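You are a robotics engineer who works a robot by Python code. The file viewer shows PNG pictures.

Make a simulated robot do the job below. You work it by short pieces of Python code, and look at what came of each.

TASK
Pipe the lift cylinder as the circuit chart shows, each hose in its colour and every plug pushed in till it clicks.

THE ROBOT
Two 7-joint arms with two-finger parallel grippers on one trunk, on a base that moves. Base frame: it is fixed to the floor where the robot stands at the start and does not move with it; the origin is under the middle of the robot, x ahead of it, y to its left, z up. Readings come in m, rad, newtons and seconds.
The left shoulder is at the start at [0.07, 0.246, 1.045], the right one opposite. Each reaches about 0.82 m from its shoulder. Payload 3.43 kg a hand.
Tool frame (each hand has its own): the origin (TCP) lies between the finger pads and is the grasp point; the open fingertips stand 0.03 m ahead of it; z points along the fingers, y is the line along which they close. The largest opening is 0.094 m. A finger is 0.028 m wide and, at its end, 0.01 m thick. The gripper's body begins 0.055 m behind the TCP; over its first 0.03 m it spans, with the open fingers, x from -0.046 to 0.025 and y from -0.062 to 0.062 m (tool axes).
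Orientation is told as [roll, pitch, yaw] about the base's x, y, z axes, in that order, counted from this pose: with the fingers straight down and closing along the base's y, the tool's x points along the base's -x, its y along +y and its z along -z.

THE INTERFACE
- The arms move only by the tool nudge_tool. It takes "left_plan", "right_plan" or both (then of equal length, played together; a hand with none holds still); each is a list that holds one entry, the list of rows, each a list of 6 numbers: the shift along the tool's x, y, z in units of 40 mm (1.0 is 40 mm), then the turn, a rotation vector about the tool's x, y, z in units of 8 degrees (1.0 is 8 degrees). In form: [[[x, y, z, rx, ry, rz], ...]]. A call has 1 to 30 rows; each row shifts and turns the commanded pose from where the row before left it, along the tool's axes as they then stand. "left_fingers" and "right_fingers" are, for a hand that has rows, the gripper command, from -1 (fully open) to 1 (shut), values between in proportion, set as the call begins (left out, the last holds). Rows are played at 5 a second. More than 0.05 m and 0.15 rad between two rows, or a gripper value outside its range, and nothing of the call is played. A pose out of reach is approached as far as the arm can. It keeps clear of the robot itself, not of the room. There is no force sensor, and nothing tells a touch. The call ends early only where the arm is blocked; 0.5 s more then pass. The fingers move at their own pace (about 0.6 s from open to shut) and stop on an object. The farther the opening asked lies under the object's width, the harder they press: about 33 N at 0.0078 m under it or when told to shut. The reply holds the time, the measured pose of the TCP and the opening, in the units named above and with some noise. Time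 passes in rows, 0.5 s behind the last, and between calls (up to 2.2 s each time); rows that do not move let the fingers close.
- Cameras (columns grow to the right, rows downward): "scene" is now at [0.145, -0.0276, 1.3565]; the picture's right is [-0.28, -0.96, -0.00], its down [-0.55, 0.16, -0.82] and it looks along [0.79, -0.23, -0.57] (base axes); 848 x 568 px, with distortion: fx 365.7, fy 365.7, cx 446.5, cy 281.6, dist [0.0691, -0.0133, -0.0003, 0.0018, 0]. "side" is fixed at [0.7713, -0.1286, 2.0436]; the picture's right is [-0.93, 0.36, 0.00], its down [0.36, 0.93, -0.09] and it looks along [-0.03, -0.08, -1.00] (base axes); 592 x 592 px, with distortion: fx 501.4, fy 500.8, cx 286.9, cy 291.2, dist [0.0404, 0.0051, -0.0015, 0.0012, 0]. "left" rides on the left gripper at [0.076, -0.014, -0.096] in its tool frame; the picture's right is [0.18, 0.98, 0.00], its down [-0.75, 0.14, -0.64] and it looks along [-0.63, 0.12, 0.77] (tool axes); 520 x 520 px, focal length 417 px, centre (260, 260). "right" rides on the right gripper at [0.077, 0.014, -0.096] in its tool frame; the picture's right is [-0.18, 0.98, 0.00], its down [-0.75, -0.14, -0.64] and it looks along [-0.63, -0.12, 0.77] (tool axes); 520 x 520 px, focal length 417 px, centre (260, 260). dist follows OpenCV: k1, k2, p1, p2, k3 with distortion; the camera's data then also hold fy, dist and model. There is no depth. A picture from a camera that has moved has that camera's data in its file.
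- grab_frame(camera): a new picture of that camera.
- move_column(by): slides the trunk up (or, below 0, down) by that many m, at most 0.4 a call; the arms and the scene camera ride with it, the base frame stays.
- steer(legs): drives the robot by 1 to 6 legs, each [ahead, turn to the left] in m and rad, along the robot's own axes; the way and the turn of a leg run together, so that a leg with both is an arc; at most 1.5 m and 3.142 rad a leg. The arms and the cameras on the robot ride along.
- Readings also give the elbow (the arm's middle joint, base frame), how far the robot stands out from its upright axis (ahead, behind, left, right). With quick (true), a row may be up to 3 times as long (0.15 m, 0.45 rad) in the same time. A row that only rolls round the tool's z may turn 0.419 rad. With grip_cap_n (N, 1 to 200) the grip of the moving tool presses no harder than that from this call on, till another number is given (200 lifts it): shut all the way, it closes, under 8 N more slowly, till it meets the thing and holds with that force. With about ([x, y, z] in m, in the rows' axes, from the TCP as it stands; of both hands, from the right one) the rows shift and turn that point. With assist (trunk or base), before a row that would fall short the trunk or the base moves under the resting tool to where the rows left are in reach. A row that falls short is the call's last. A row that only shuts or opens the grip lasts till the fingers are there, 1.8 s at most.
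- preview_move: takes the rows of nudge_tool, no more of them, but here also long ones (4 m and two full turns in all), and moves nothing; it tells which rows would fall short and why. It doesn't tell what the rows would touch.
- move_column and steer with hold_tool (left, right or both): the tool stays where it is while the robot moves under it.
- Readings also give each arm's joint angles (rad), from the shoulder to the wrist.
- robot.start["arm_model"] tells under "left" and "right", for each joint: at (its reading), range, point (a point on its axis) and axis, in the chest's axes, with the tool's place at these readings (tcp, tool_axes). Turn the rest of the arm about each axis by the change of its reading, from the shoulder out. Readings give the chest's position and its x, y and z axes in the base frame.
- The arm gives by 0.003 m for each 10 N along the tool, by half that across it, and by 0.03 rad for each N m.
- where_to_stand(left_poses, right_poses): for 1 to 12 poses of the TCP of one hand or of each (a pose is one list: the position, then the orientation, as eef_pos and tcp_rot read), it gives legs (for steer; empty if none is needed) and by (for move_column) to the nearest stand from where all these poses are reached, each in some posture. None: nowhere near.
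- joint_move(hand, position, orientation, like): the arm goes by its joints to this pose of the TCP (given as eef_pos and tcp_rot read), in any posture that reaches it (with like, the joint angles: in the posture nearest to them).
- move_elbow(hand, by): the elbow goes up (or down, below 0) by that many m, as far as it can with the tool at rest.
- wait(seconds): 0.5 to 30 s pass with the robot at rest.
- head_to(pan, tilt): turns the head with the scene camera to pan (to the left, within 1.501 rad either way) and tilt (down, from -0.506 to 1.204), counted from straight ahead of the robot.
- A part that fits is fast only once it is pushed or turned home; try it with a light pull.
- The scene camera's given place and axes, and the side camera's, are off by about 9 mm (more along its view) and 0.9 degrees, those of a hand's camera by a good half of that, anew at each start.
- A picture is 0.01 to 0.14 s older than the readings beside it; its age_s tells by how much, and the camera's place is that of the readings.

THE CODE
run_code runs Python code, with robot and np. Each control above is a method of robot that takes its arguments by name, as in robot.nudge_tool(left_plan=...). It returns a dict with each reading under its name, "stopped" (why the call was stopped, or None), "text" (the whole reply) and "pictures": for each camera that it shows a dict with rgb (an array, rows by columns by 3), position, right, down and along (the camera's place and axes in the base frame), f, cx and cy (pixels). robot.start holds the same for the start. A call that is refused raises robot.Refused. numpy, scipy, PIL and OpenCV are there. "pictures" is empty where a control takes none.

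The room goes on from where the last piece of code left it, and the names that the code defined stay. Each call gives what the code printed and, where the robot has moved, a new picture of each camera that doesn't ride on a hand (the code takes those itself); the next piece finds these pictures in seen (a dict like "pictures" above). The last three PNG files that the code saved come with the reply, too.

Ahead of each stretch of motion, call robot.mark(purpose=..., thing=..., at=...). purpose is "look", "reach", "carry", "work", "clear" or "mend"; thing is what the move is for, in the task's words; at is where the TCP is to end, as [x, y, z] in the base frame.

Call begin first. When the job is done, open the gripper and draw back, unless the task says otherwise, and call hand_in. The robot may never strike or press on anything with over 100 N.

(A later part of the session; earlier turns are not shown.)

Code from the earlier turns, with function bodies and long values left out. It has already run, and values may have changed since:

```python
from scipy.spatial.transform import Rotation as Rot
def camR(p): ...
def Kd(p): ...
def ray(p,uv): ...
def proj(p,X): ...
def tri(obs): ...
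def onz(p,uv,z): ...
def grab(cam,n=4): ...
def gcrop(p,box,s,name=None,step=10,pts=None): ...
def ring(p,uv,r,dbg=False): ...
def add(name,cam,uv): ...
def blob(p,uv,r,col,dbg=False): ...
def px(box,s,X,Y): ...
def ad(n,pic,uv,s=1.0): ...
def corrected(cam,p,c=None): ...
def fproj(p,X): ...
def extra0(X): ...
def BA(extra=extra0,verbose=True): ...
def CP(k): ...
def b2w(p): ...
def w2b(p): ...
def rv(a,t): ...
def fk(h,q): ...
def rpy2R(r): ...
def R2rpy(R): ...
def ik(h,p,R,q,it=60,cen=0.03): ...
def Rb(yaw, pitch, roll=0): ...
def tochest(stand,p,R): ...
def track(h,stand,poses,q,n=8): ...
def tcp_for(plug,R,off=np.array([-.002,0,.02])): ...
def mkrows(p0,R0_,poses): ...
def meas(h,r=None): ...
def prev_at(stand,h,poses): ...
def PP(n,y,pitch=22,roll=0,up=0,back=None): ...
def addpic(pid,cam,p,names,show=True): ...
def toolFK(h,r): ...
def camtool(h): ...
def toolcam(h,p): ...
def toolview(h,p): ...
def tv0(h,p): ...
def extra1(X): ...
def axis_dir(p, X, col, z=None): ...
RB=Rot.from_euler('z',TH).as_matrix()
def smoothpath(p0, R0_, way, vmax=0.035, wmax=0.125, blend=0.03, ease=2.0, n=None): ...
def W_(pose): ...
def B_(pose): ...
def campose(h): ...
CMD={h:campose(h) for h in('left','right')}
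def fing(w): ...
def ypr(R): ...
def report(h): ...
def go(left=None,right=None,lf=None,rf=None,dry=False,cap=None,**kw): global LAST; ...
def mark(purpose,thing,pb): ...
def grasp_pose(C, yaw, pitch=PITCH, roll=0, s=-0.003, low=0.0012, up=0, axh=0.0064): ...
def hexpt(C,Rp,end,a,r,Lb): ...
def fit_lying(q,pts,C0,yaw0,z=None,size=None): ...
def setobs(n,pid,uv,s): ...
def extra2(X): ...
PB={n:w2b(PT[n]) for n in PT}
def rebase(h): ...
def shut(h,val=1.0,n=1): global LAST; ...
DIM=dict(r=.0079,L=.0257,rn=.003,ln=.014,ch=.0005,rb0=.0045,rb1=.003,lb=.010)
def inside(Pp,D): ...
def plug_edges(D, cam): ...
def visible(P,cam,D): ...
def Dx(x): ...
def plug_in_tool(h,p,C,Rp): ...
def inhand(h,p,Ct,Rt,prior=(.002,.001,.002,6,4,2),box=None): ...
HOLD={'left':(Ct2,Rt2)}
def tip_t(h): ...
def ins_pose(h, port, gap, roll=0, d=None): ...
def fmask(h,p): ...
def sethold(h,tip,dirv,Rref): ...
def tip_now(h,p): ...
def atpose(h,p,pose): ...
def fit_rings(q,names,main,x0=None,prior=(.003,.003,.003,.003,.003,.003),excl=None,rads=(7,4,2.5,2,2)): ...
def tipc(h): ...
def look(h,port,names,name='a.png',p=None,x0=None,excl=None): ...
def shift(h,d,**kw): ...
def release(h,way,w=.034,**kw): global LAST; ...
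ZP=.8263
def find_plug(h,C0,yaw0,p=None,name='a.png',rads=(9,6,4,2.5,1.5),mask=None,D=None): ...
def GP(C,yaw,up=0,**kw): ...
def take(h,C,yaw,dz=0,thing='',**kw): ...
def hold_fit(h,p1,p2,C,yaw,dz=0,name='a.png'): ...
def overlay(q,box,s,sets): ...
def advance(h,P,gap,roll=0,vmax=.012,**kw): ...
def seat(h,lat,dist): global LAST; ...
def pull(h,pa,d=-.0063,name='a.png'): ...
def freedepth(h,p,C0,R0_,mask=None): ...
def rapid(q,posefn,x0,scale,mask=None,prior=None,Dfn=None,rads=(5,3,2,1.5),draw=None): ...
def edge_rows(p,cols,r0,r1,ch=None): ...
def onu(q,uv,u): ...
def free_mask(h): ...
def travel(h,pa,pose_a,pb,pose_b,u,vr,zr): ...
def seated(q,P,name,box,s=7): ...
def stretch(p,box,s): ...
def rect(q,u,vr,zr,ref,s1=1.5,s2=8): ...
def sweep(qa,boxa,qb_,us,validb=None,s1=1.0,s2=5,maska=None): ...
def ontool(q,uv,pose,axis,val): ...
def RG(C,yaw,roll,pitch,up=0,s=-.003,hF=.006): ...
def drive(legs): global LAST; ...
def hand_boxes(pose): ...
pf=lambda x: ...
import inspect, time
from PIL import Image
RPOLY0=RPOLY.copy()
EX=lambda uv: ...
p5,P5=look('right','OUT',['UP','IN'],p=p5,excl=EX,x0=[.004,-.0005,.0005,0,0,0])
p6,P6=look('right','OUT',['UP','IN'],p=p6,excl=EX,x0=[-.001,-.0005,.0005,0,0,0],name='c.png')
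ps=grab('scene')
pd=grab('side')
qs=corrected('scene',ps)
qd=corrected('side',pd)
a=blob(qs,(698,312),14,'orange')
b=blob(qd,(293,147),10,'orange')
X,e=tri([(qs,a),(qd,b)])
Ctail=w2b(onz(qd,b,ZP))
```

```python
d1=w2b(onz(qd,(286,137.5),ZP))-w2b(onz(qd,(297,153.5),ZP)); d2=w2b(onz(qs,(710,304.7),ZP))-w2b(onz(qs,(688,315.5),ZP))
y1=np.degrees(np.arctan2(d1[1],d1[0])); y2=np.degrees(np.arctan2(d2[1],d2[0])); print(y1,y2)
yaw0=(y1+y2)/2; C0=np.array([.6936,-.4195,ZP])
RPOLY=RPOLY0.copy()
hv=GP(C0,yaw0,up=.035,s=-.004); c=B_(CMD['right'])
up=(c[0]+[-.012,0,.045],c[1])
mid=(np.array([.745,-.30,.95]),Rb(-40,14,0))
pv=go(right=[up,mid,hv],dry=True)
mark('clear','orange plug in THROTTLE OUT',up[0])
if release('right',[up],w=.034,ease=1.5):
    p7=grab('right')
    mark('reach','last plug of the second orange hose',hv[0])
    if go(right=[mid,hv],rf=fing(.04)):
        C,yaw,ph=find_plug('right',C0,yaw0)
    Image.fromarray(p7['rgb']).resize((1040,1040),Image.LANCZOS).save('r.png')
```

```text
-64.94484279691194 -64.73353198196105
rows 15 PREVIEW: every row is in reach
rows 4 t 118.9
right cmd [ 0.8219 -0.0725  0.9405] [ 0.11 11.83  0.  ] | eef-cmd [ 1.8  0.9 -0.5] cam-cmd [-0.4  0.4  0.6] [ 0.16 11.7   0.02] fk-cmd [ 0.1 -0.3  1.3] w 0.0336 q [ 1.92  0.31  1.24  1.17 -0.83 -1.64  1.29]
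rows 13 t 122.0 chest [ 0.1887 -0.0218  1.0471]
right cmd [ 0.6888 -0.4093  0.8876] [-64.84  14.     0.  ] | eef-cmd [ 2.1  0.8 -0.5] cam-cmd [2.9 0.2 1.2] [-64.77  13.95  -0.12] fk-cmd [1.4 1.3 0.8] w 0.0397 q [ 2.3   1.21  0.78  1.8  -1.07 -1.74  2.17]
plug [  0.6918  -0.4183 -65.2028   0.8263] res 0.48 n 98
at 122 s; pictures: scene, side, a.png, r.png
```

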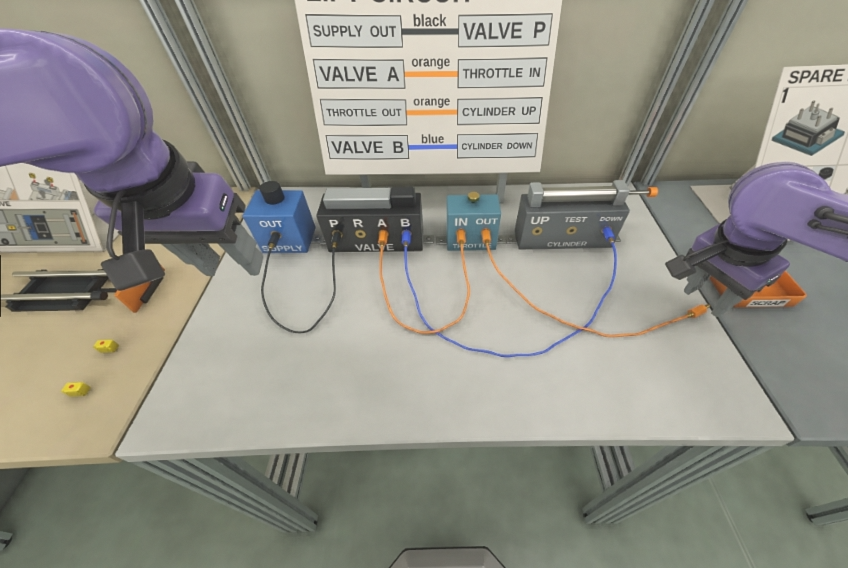

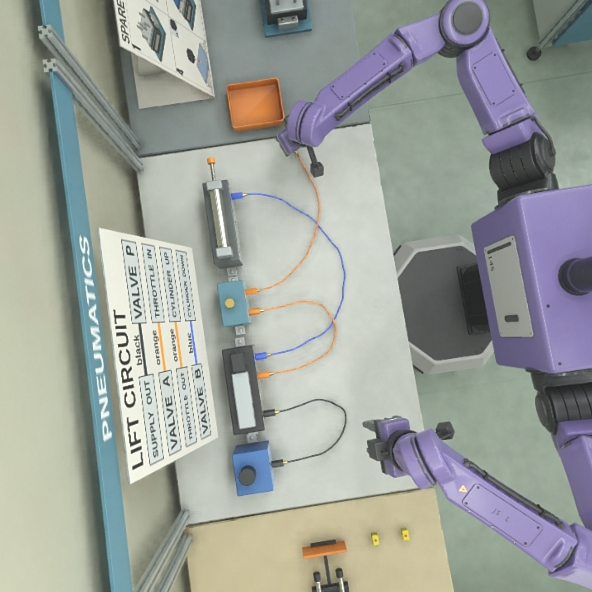

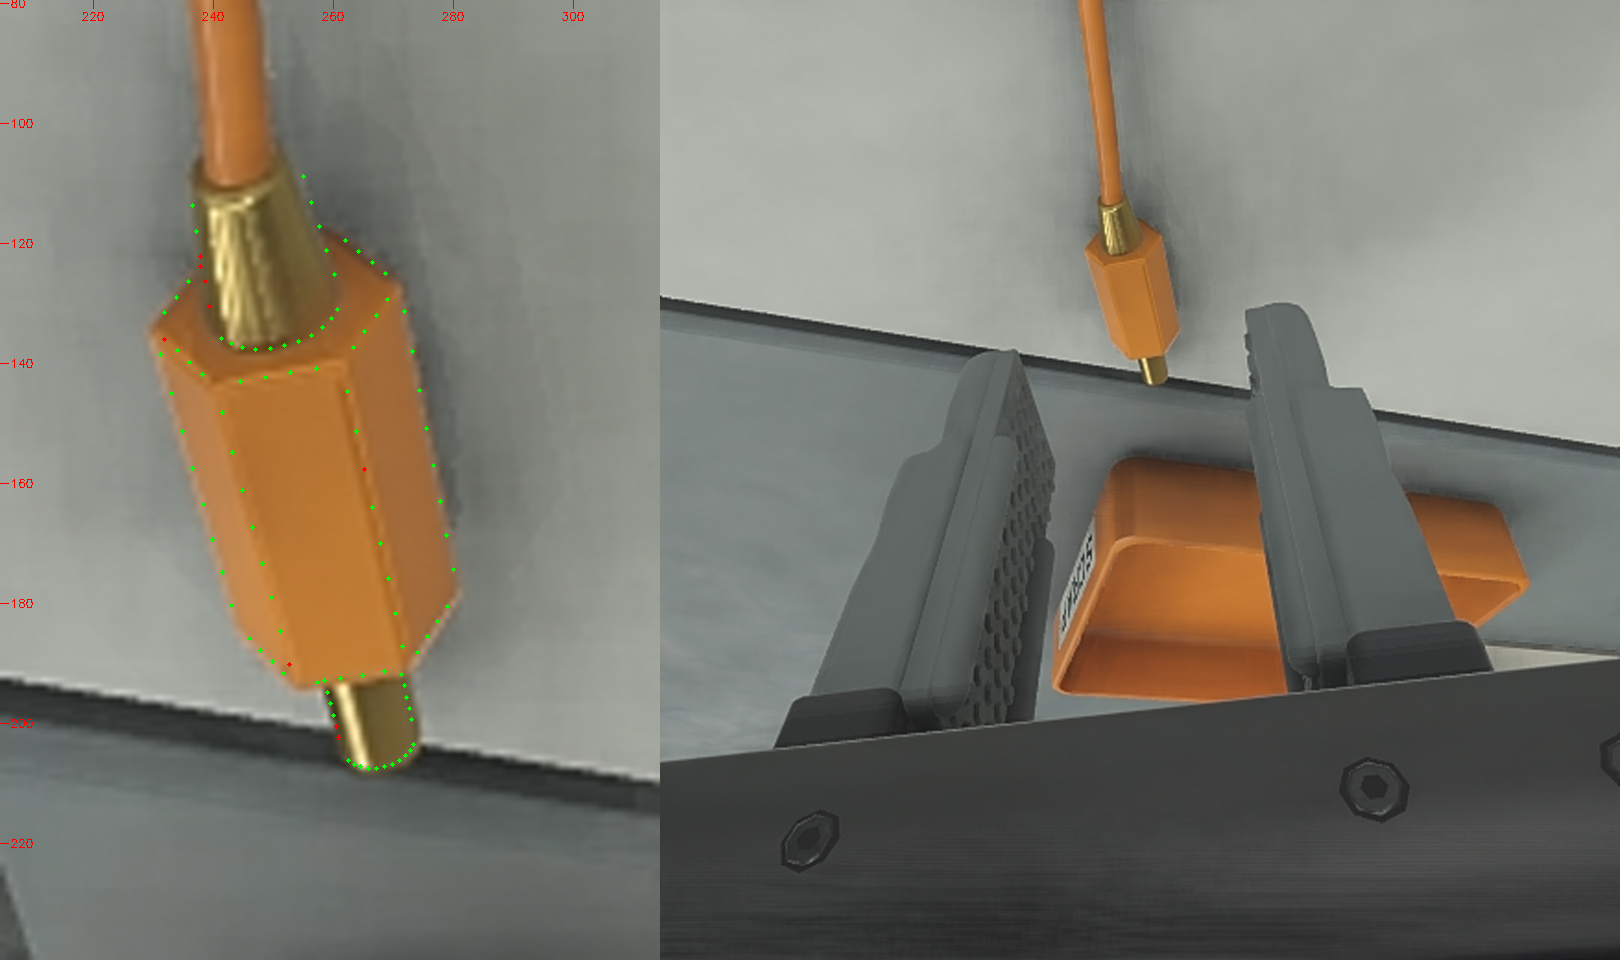

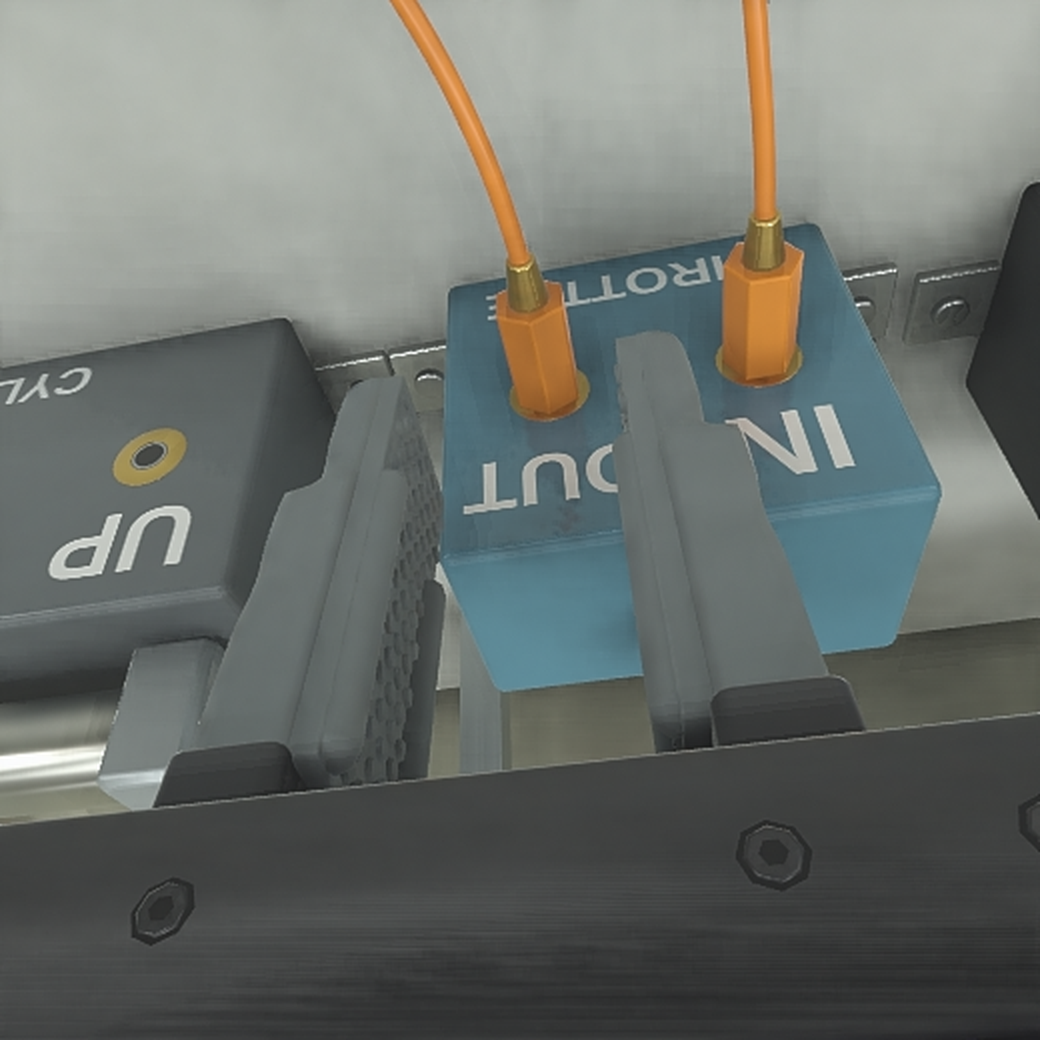

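```python
q=atpose('right',ph,CMD['right'])
pf=lambda x:(b2w([x[0],x[1],x[3]]),RB@Rot.from_euler('z',x[2],degrees=True).as_matrix()@Rot.from_euler('x',x[4],degrees=True).as_matrix())
x,e,n,im=rapid(q,pf,[C[0],C[1],yaw,ZP,0],[1e-3,1e-3,1,1e-3,1],prior=np.array([.005,.005,6,.003,8]),rads=(3,2,1.5),draw=((205,85,315,235),6)); print(x,e,n)
Image.fromarray(im).save('b.png')
r=take('right',C,yaw,dz=0,s=-.004,thing='last plug of the second orange hose')
if r:
    p1,p2=r; hold_fit('right',p1,p2,C,yaw,0)
```

```text
[  0.6915  -0.4175 -64.5819   0.8271   1.6293] 0.34916408351473077 99
rows 4 t 123.1 chest [ 0.1883 -0.0228  1.0464]
right cmd [ 0.6871 -0.4081  0.8526] [-65.2  14.   -0. ] | eef-cmd [1.5 0.5 1.9] cam-cmd [0.8 0.3 0.9] [-65.34  13.86  -0.19] fk-cmd [ 1.8 -0.1  0.9] w 0.0397 q [ 2.2   1.22  0.8   1.8  -1.15 -1.66  2.17]
t 123.7 None
right cmd [ 0.6871 -0.4081  0.8526] [-65.2  14.   -0. ] | eef-cmd [1.7 0.5 1.8] cam-cmd [1.  0.2 0.6] [-65.36  13.85  -0.2 ] fk-cmd [1.8 0.2 0.5] w 0.0145 q [ 2.2   1.22  0.8   1.8  -1.15 -1.66  2.17]
open [  0.6912  -0.4167 -64.298    0.8263] 0.2614593040949318 95
tool [-0.0029  0.0002  0.0279] [-0.9702  0.0158  0.2419]
in hand: shift mm [ 0.23 -0.24  0.06] turn [ 1.3 -0.1  0.1] res 0.31 n 58 C [-0.0031 -0.0001  0.0279] dir [-0.9706  0.0177  0.2401]
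tip [-0.0288  0.0004  0.0343]
at 124 s; pictures: scene, side, b.png, a.png
```

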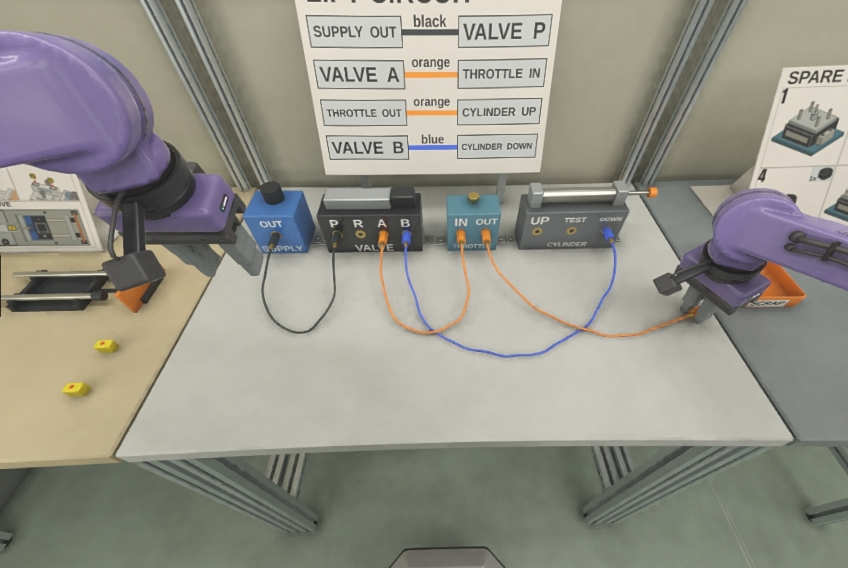

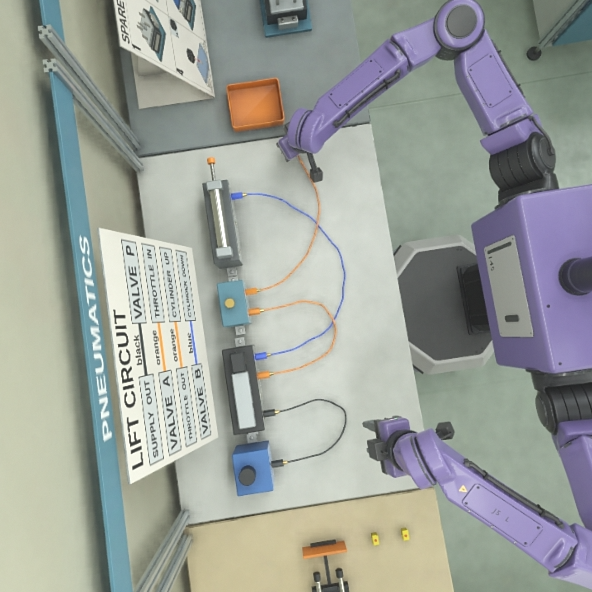

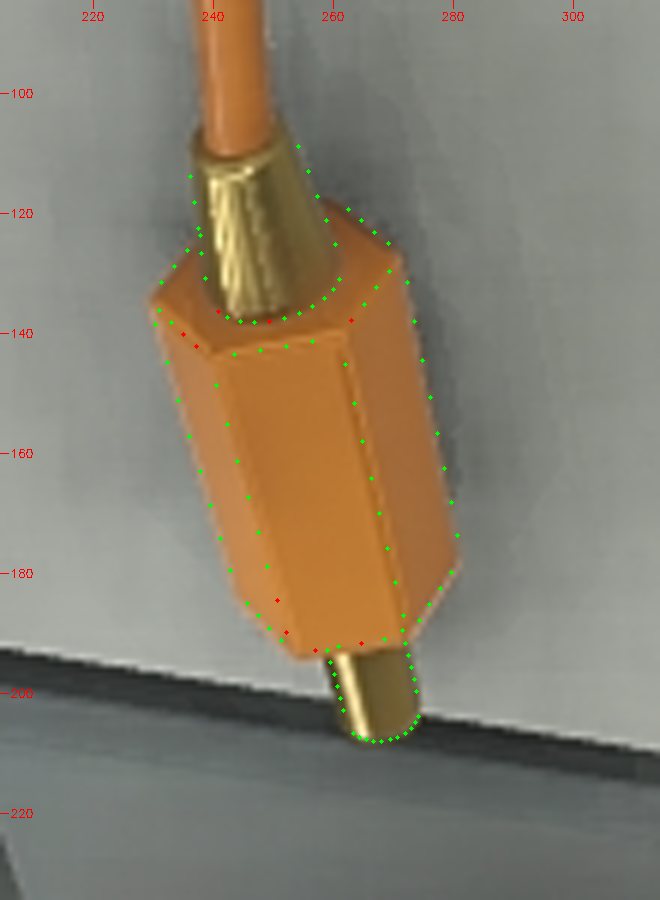

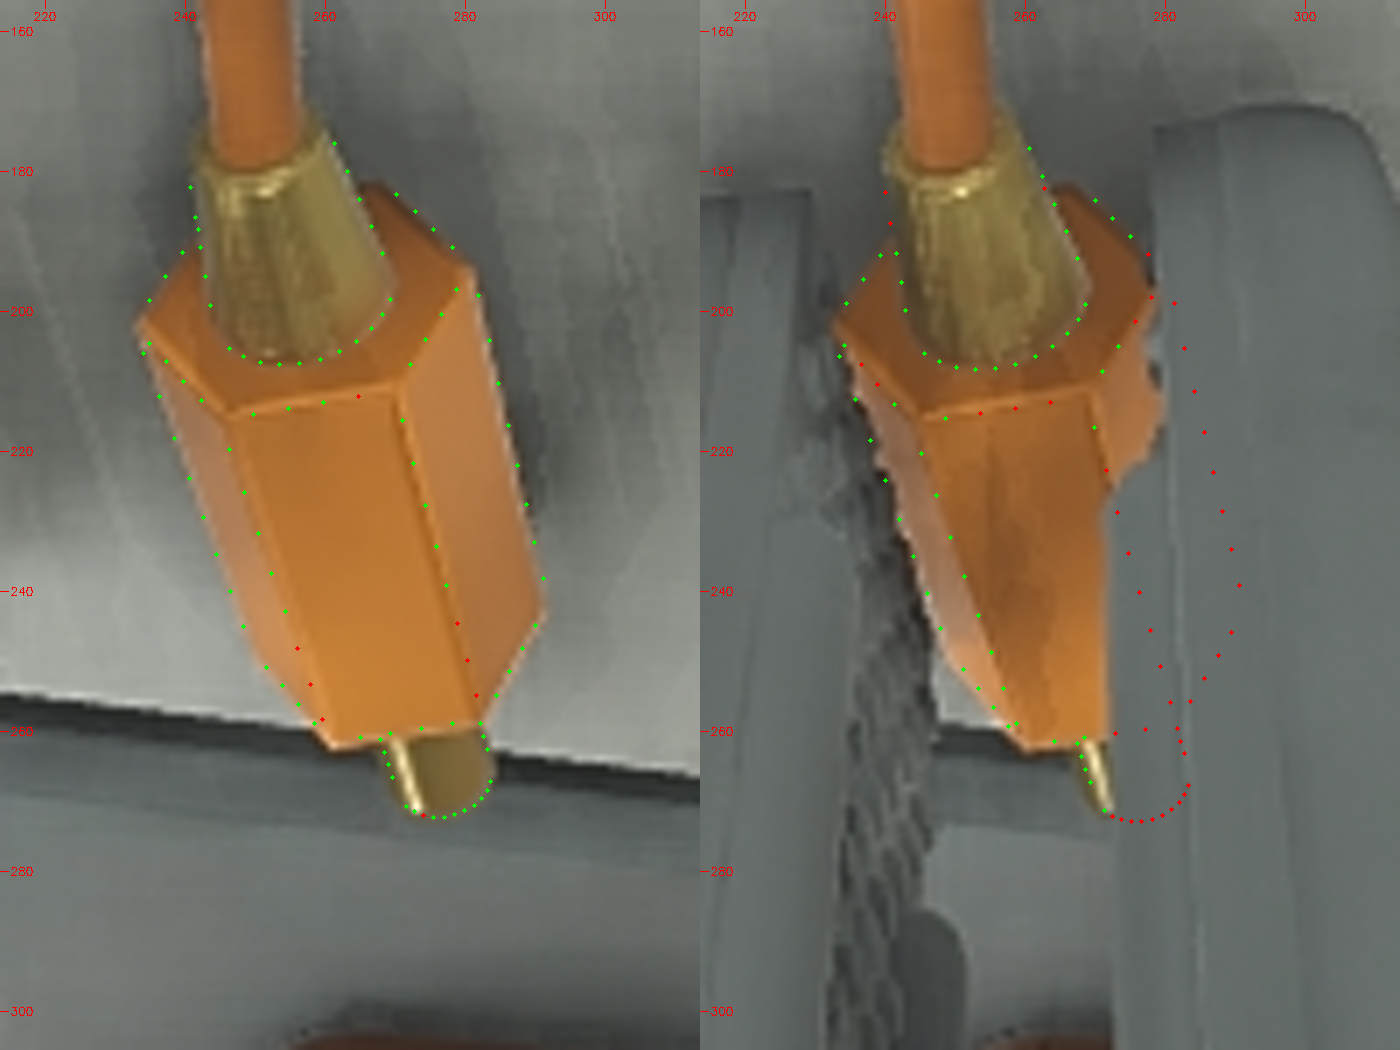

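```python
sethold('right',[-.0294,0.0001,.0350],[-.9706,0.01,.2405],HOLD['right'][1])
pre=ins_pose('right','UP',.018); print(pre[0],ypr(pre[1]))
way=[(np.array([0.692,-0.398,0.895]),Rb(-54,14,0)),(np.array([0.735,-0.31,0.92]),Rb(-15,14,0)),(pre[0]+[-.024,-.018,.012],pre[1]),pre]
mark('carry','second orange hose plug to CYLINDER UP',pre[0])
if go(right=way):
    p3=grab('right')
    C3,R3,im3=inhand('right',p3,*HOLD['right'],prior=(.002,.001,.001,4,2,1),box=(215,160,305,290)); print('tip',C3+R3[:,0]*(DIM['L']/2+DIM['ln']))
    Image.fromarray(im3).save('b.png')
    EX=lambda uv:((uv[:,0]<271)|(uv[:,0]>350))&(uv[:,1]>235)
    p3,PORT=look('right','UP',['UP','TEST'],p=p3,excl=EX)
```

```text
[ 0.8041 -0.1718  0.8953] [-0.57 13.92 -0.  ]
rows 14 t 127.0 chest [ 0.1882 -0.0231  1.0463]
right cmd [ 0.8041 -0.1718  0.8953] [-0.57 13.92 -0.  ] | eef-cmd [ 1.1  0.3 -2. ] cam-cmd [0.7 0.4 0.8] [-0.73 13.64  0.03] fk-cmd [ 0.8 -1.  -0.1] w 0.0145 q [ 1.97  0.6   1.1   1.45 -0.98 -1.43  1.2 ]
in hand: shift mm [-0.13 -0.17  0.18] turn [-2.3 -1.1 -0.4] res 0.19 n 67 C [-0.0036 -0.0003  0.0284] dir [-0.9751  0.0027  0.2217]
tip [-0.0294 -0.0003  0.0343]
rings ['UP', 'TEST'] offset mm/mrad [-0.34  0.61  1.25 -3.59  0.62  1.95] +- [0.42 0.12 0.27] res 0.13 n [26 76]
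port [ 0.8587 -0.1715  0.8697] tip-port mm [-17.66  -0.61  -1.25] dir [1. 0. 0.]
at 127 s; pictures: scene, side, b.png, a.png
```

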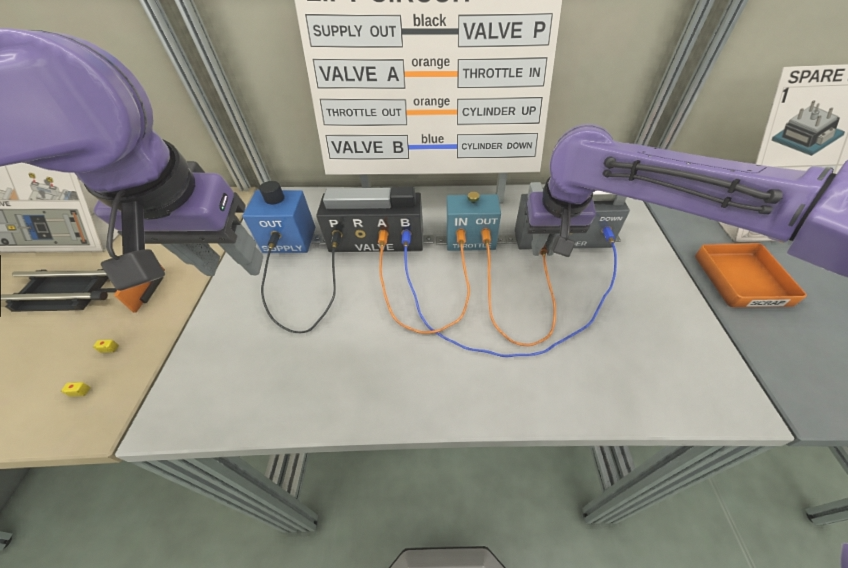

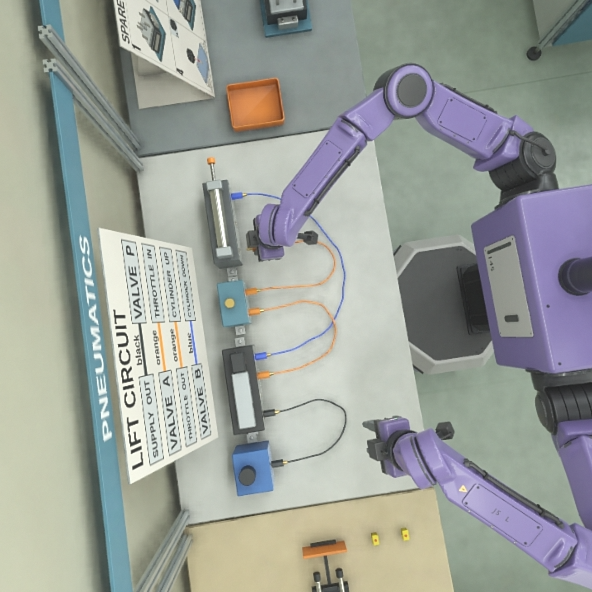

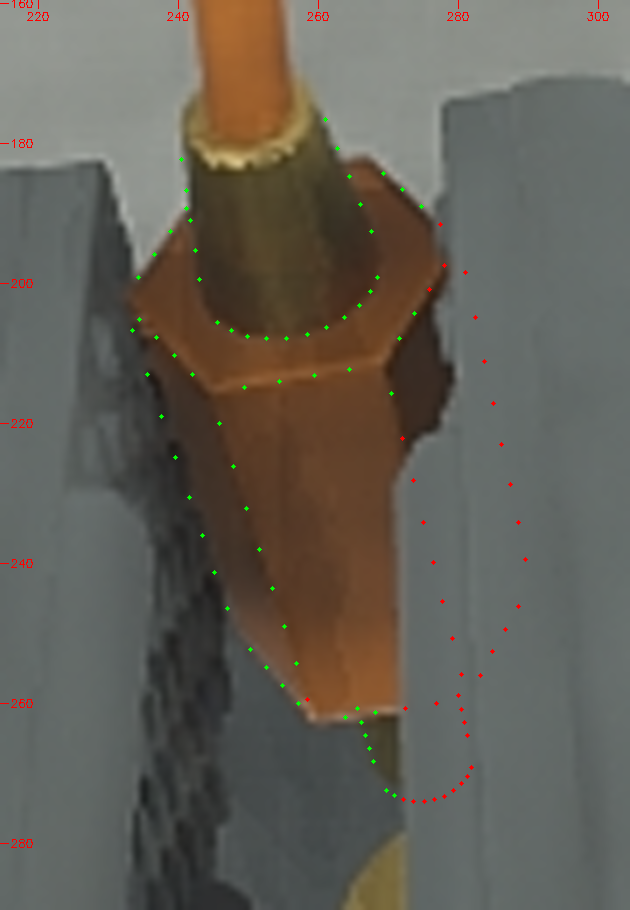

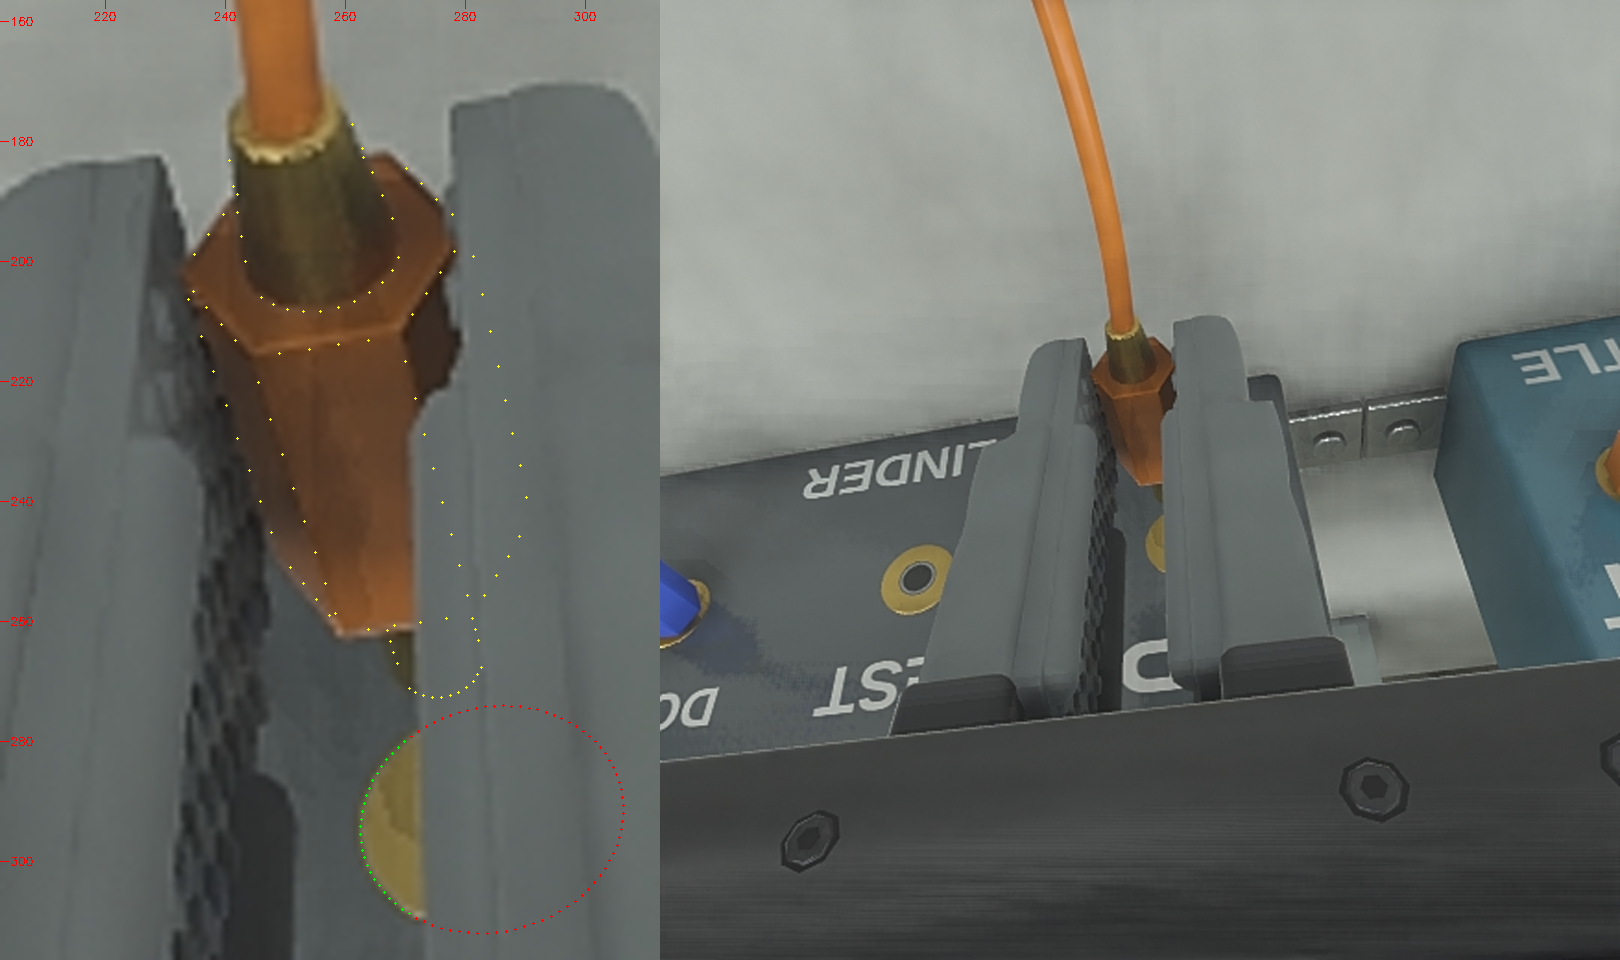

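```python
sethold('right',[-.0295,-.0003,.0347],[-.972,0.004,.235],R3)
EX=lambda uv:((uv[:,0]<150)|((uv[:,0]>250)&(uv[:,0]<270.5)))&(uv[:,1]>235)
p3,PORT=look('right','UP',['UP','TEST'],p=p3,excl=EX)
mark('work','push the orange plug into CYLINDER UP',ins_pose('right',PORT,-.0125)[0])
if advance('right',PORT,.003):
    EX=lambda uv:(((uv[:,0]<152)&(uv[:,1]>235))|((uv[:,0]>250)&(uv[:,0]<270.5)&(uv[:,1]>270)))
    p4,PORT2=look('right','UP',['UP','TEST'],excl=EX,x0=np.r_[PORT-PB['UP'],0,0,0])
```

```text
rings ['UP', 'TEST'] offset mm/mrad [-0.23  0.62  1.2  -3.75  0.85  1.57] +- [0.4  0.12 0.27] res 0.12 n [25 61]
port [ 0.8588 -0.1715  0.8696] tip-port mm [-17.75  -1.02  -0.89] dir [ 1.     -0.006   0.0057]
rows 3 t 127.9 chest [ 0.1891 -0.0226  1.0442]
right cmd [ 0.819  -0.171   0.8964] [-0.23 13.59 -0.  ] | eef-cmd [ 1.  -0.5 -2. ] cam-cmd [1.4 0.4 0.8] [-0.12 13.71  0.11] fk-cmd [0.6 0.1 0.4] w 0.0145 q [ 1.94  0.57  1.12  1.38 -0.96 -1.45  1.16]
rings ['UP', 'TEST'] offset mm/mrad [ 0.27  0.44  0.59 -0.89  0.6   0.74] +- [0.33 0.13 0.26] res 0.12 n [22 90]
port [ 0.8593 -0.1717  0.869 ] tip-port mm [-3.5   0.18  0.61] dir [1. 0. 0.]
at 128 s; pictures: scene, side, a.png
```

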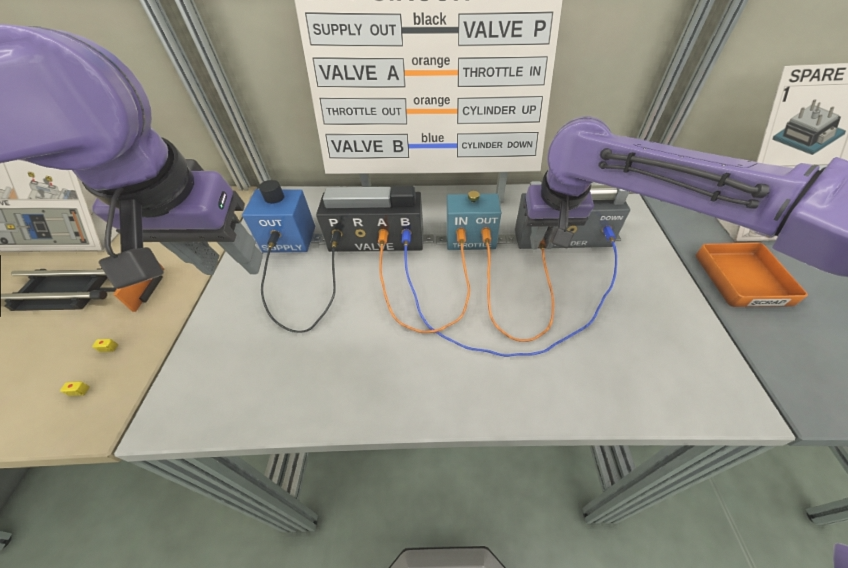

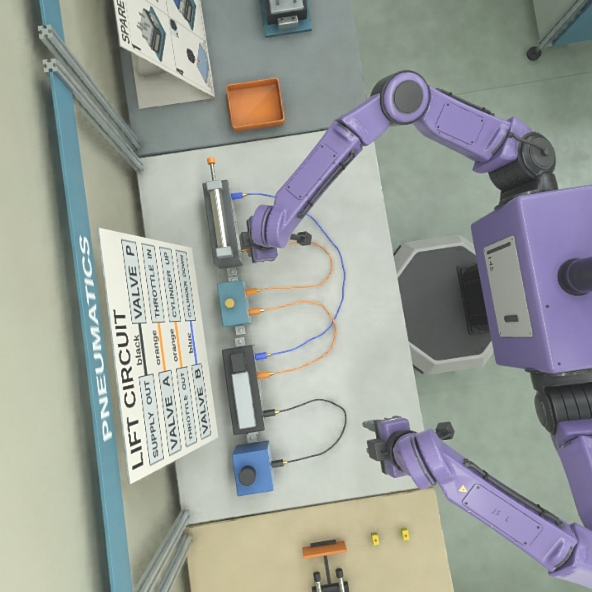

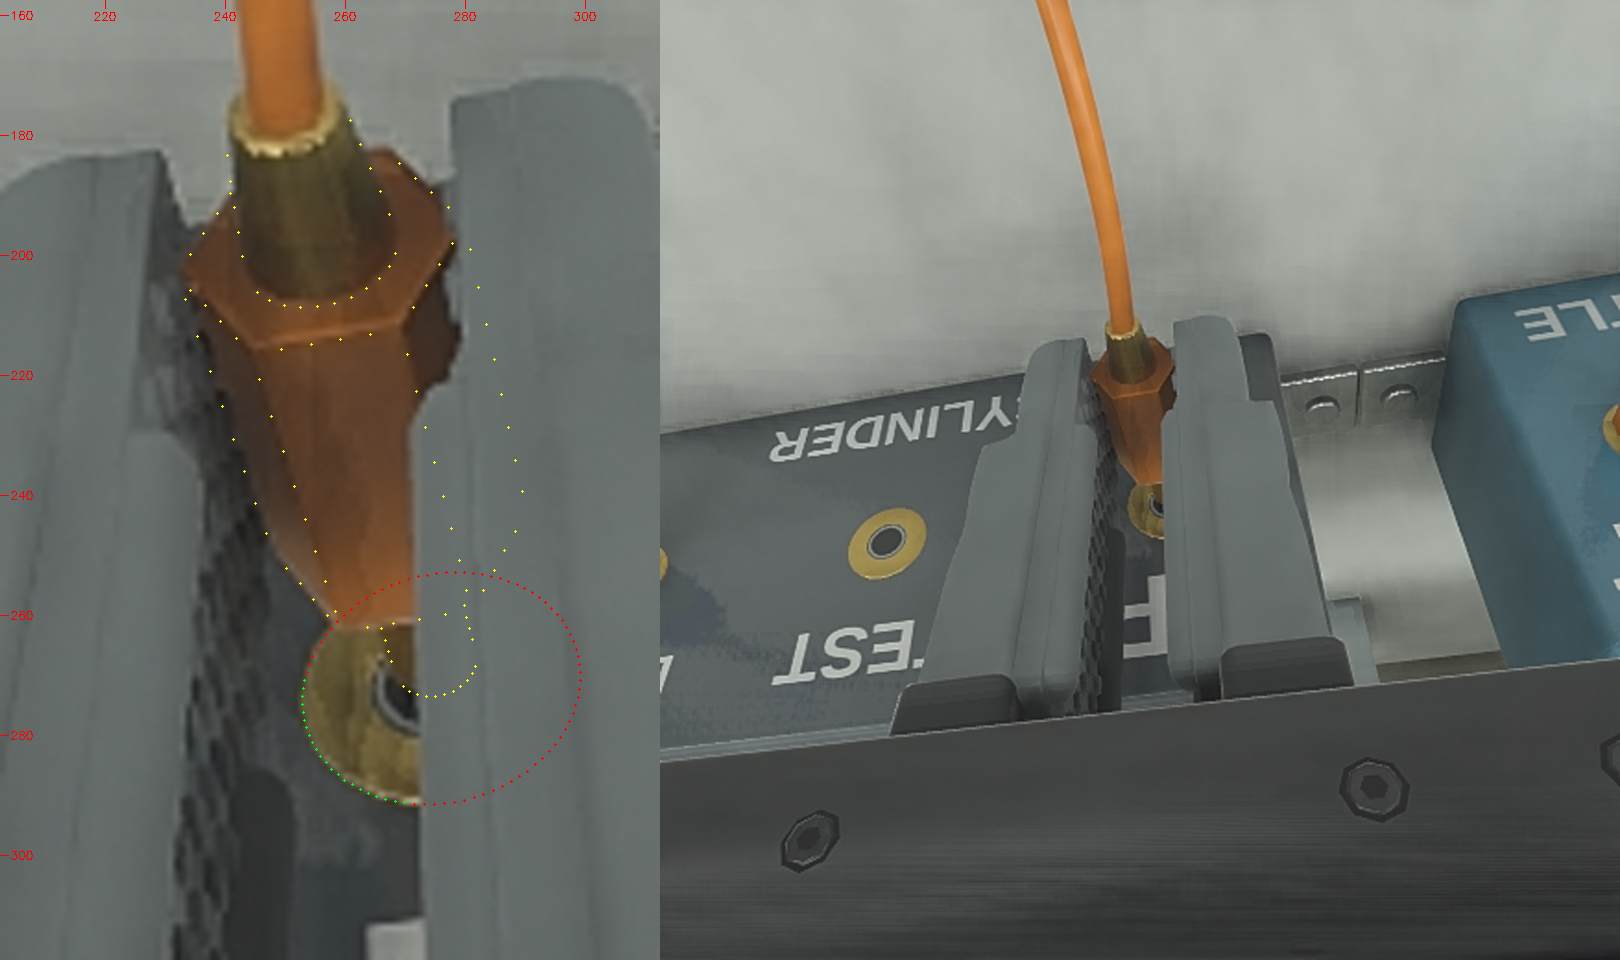

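```python
c4=CMD['right']
seat('right',(-.0001,-.0005),.0035+.0128+.004)
p5=grab('right')
EX=lambda uv:(uv[:,0]<160)
p5,P5=look('right','UP',['TEST'],p=p5,excl=EX,x0=[.004,.0004,.0005,0,0,0])
```

```text
None 129.8 [0.1863, -0.0218, 1.0442]
right cmd [ 0.8393 -0.1711  0.8959] [-0.23 13.59 -0.  ] | eef-cmd [-3.7  0.8  1.9] cam-cmd [-2.8 -0.3  2.4] [ 0.06 13.22  0.17] fk-cmd [-4.6 -0.2  0.9] w 0.0145 q [ 1.91  0.52  1.13  1.26 -0.92 -1.47  1.1 ]
rings ['TEST'] offset mm/mrad [ 4.85  0.28 -0.41  0.03 -0.16 -0.15] +- [0.54 0.32 0.43] res 0.12 n [90]
port [ 0.8639 -0.1718  0.868 ] tip-port mm [12.21  0.25  1.11] dir [1. 0. 0.]
at 130 s; pictures: scene, side, a.png
```

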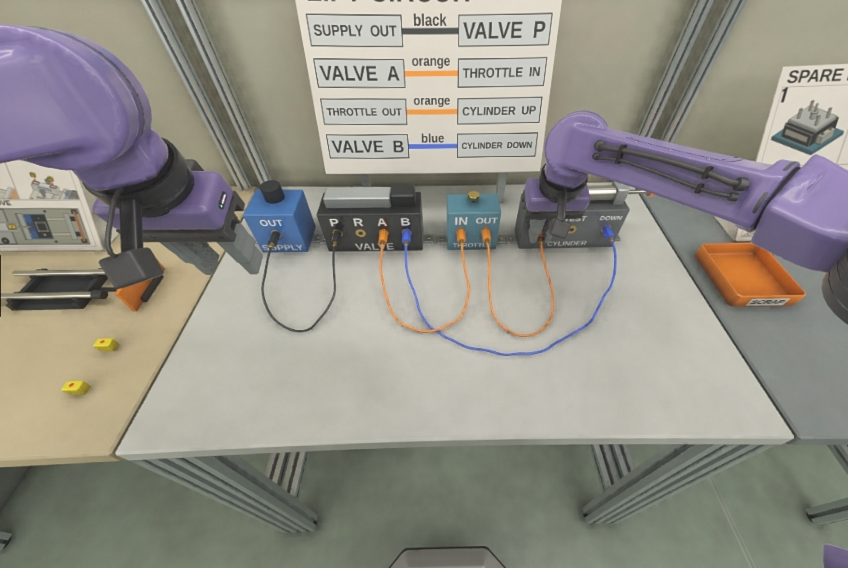

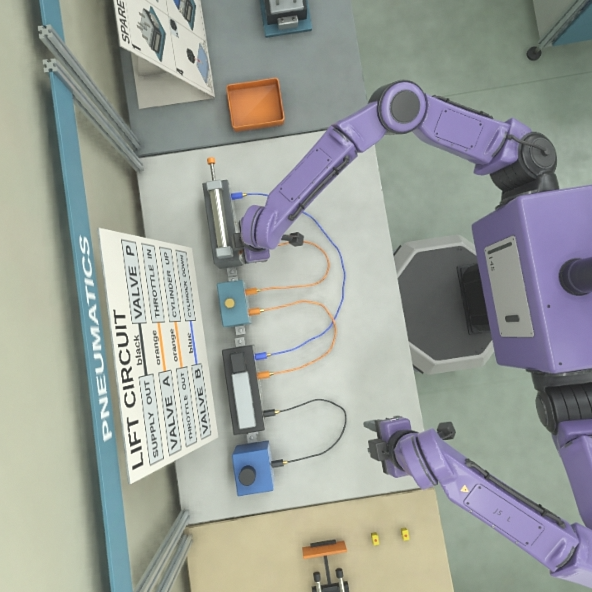

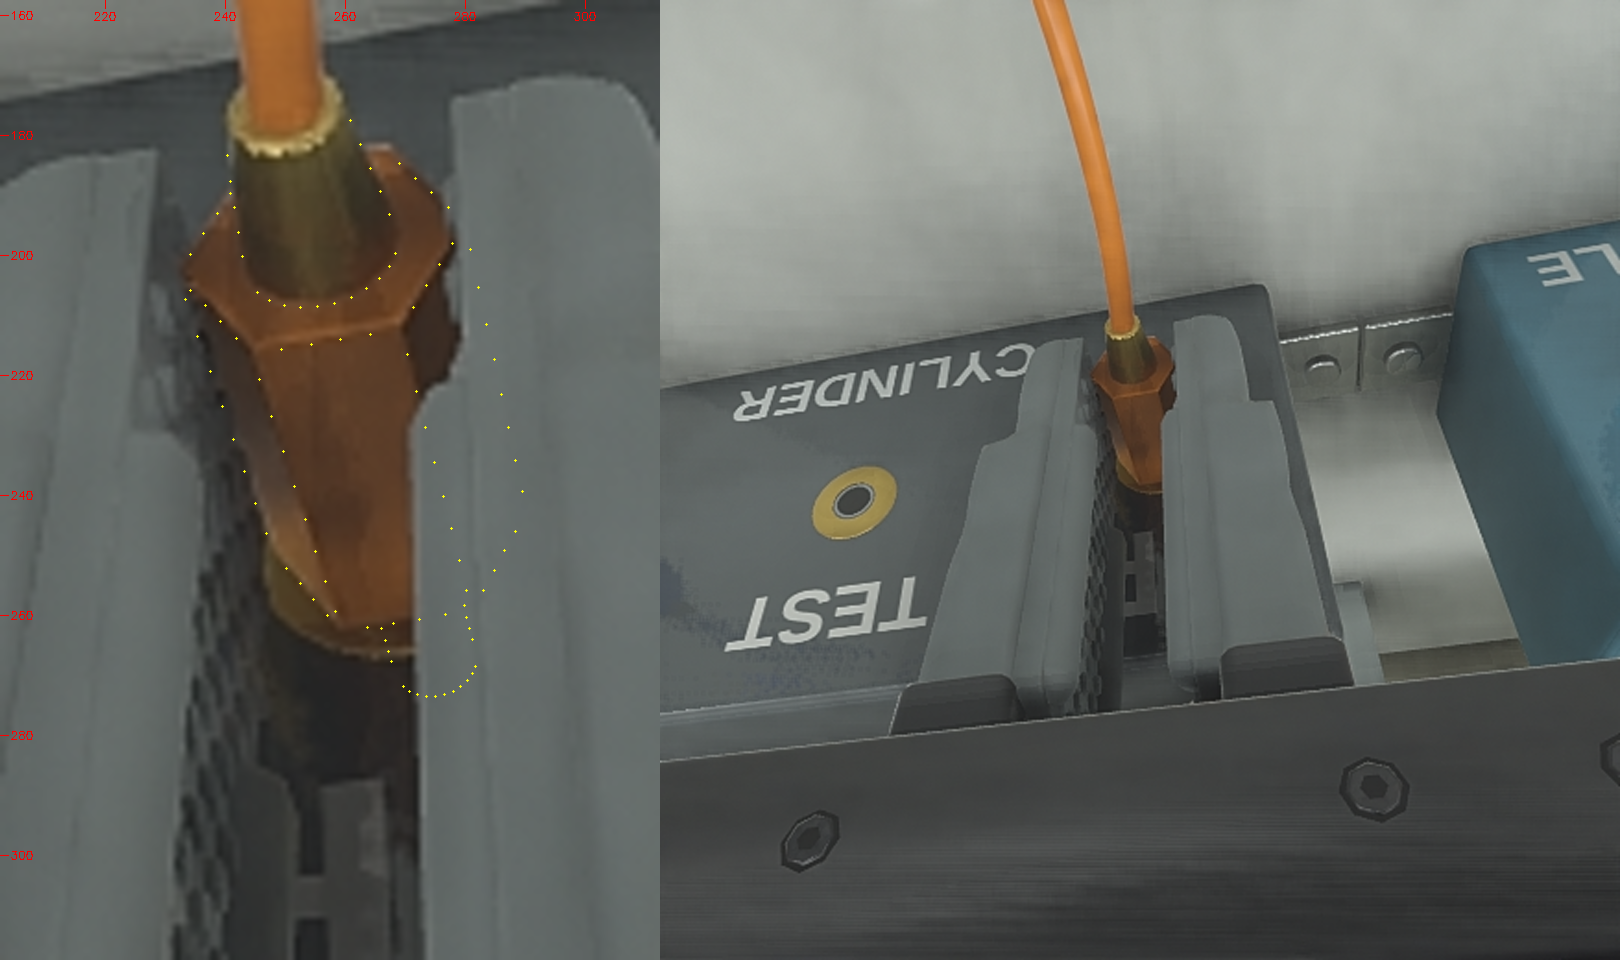

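```python
mark('work','light pull on the orange plug in CYLINDER UP',B_(CMD['right'])[0]+[-.0064,0,0])
p6=pull('right',p5,d=-.0064)
p6,P6=look('right','UP',['TEST'],p=p6,excl=EX,x0=[-.001,.0004,.0005,0,0,0],name='c.png')
```

```text
rows 4 t 130.9 chest [ 0.1892 -0.0224  1.0437]
right cmd [ 0.8329 -0.1711  0.8959] [-0.23 13.59 -0.  ] | eef-cmd [2.4 1.  1.6] cam-cmd [ 2.3 -0.   1.4] [-0.17 13.85 -0.14] fk-cmd [ 2.4 -0.2  0.2] w 0.0145 q [ 1.92  0.53  1.12  1.29 -0.94 -1.45  1.12]
rings ['TEST'] offset mm/mrad [-1.51  0.36 -0.37  0.02  1.19 -0.5 ] +- [0.54 0.32 0.43] res 0.12 n [90]
port [ 0.8575 -0.1717  0.868 ] tip-port mm [12.18  0.17  1.07] dir [1. 0. 0.]
at 131 s; pictures: scene, side, a.png, b.png, c.png
```

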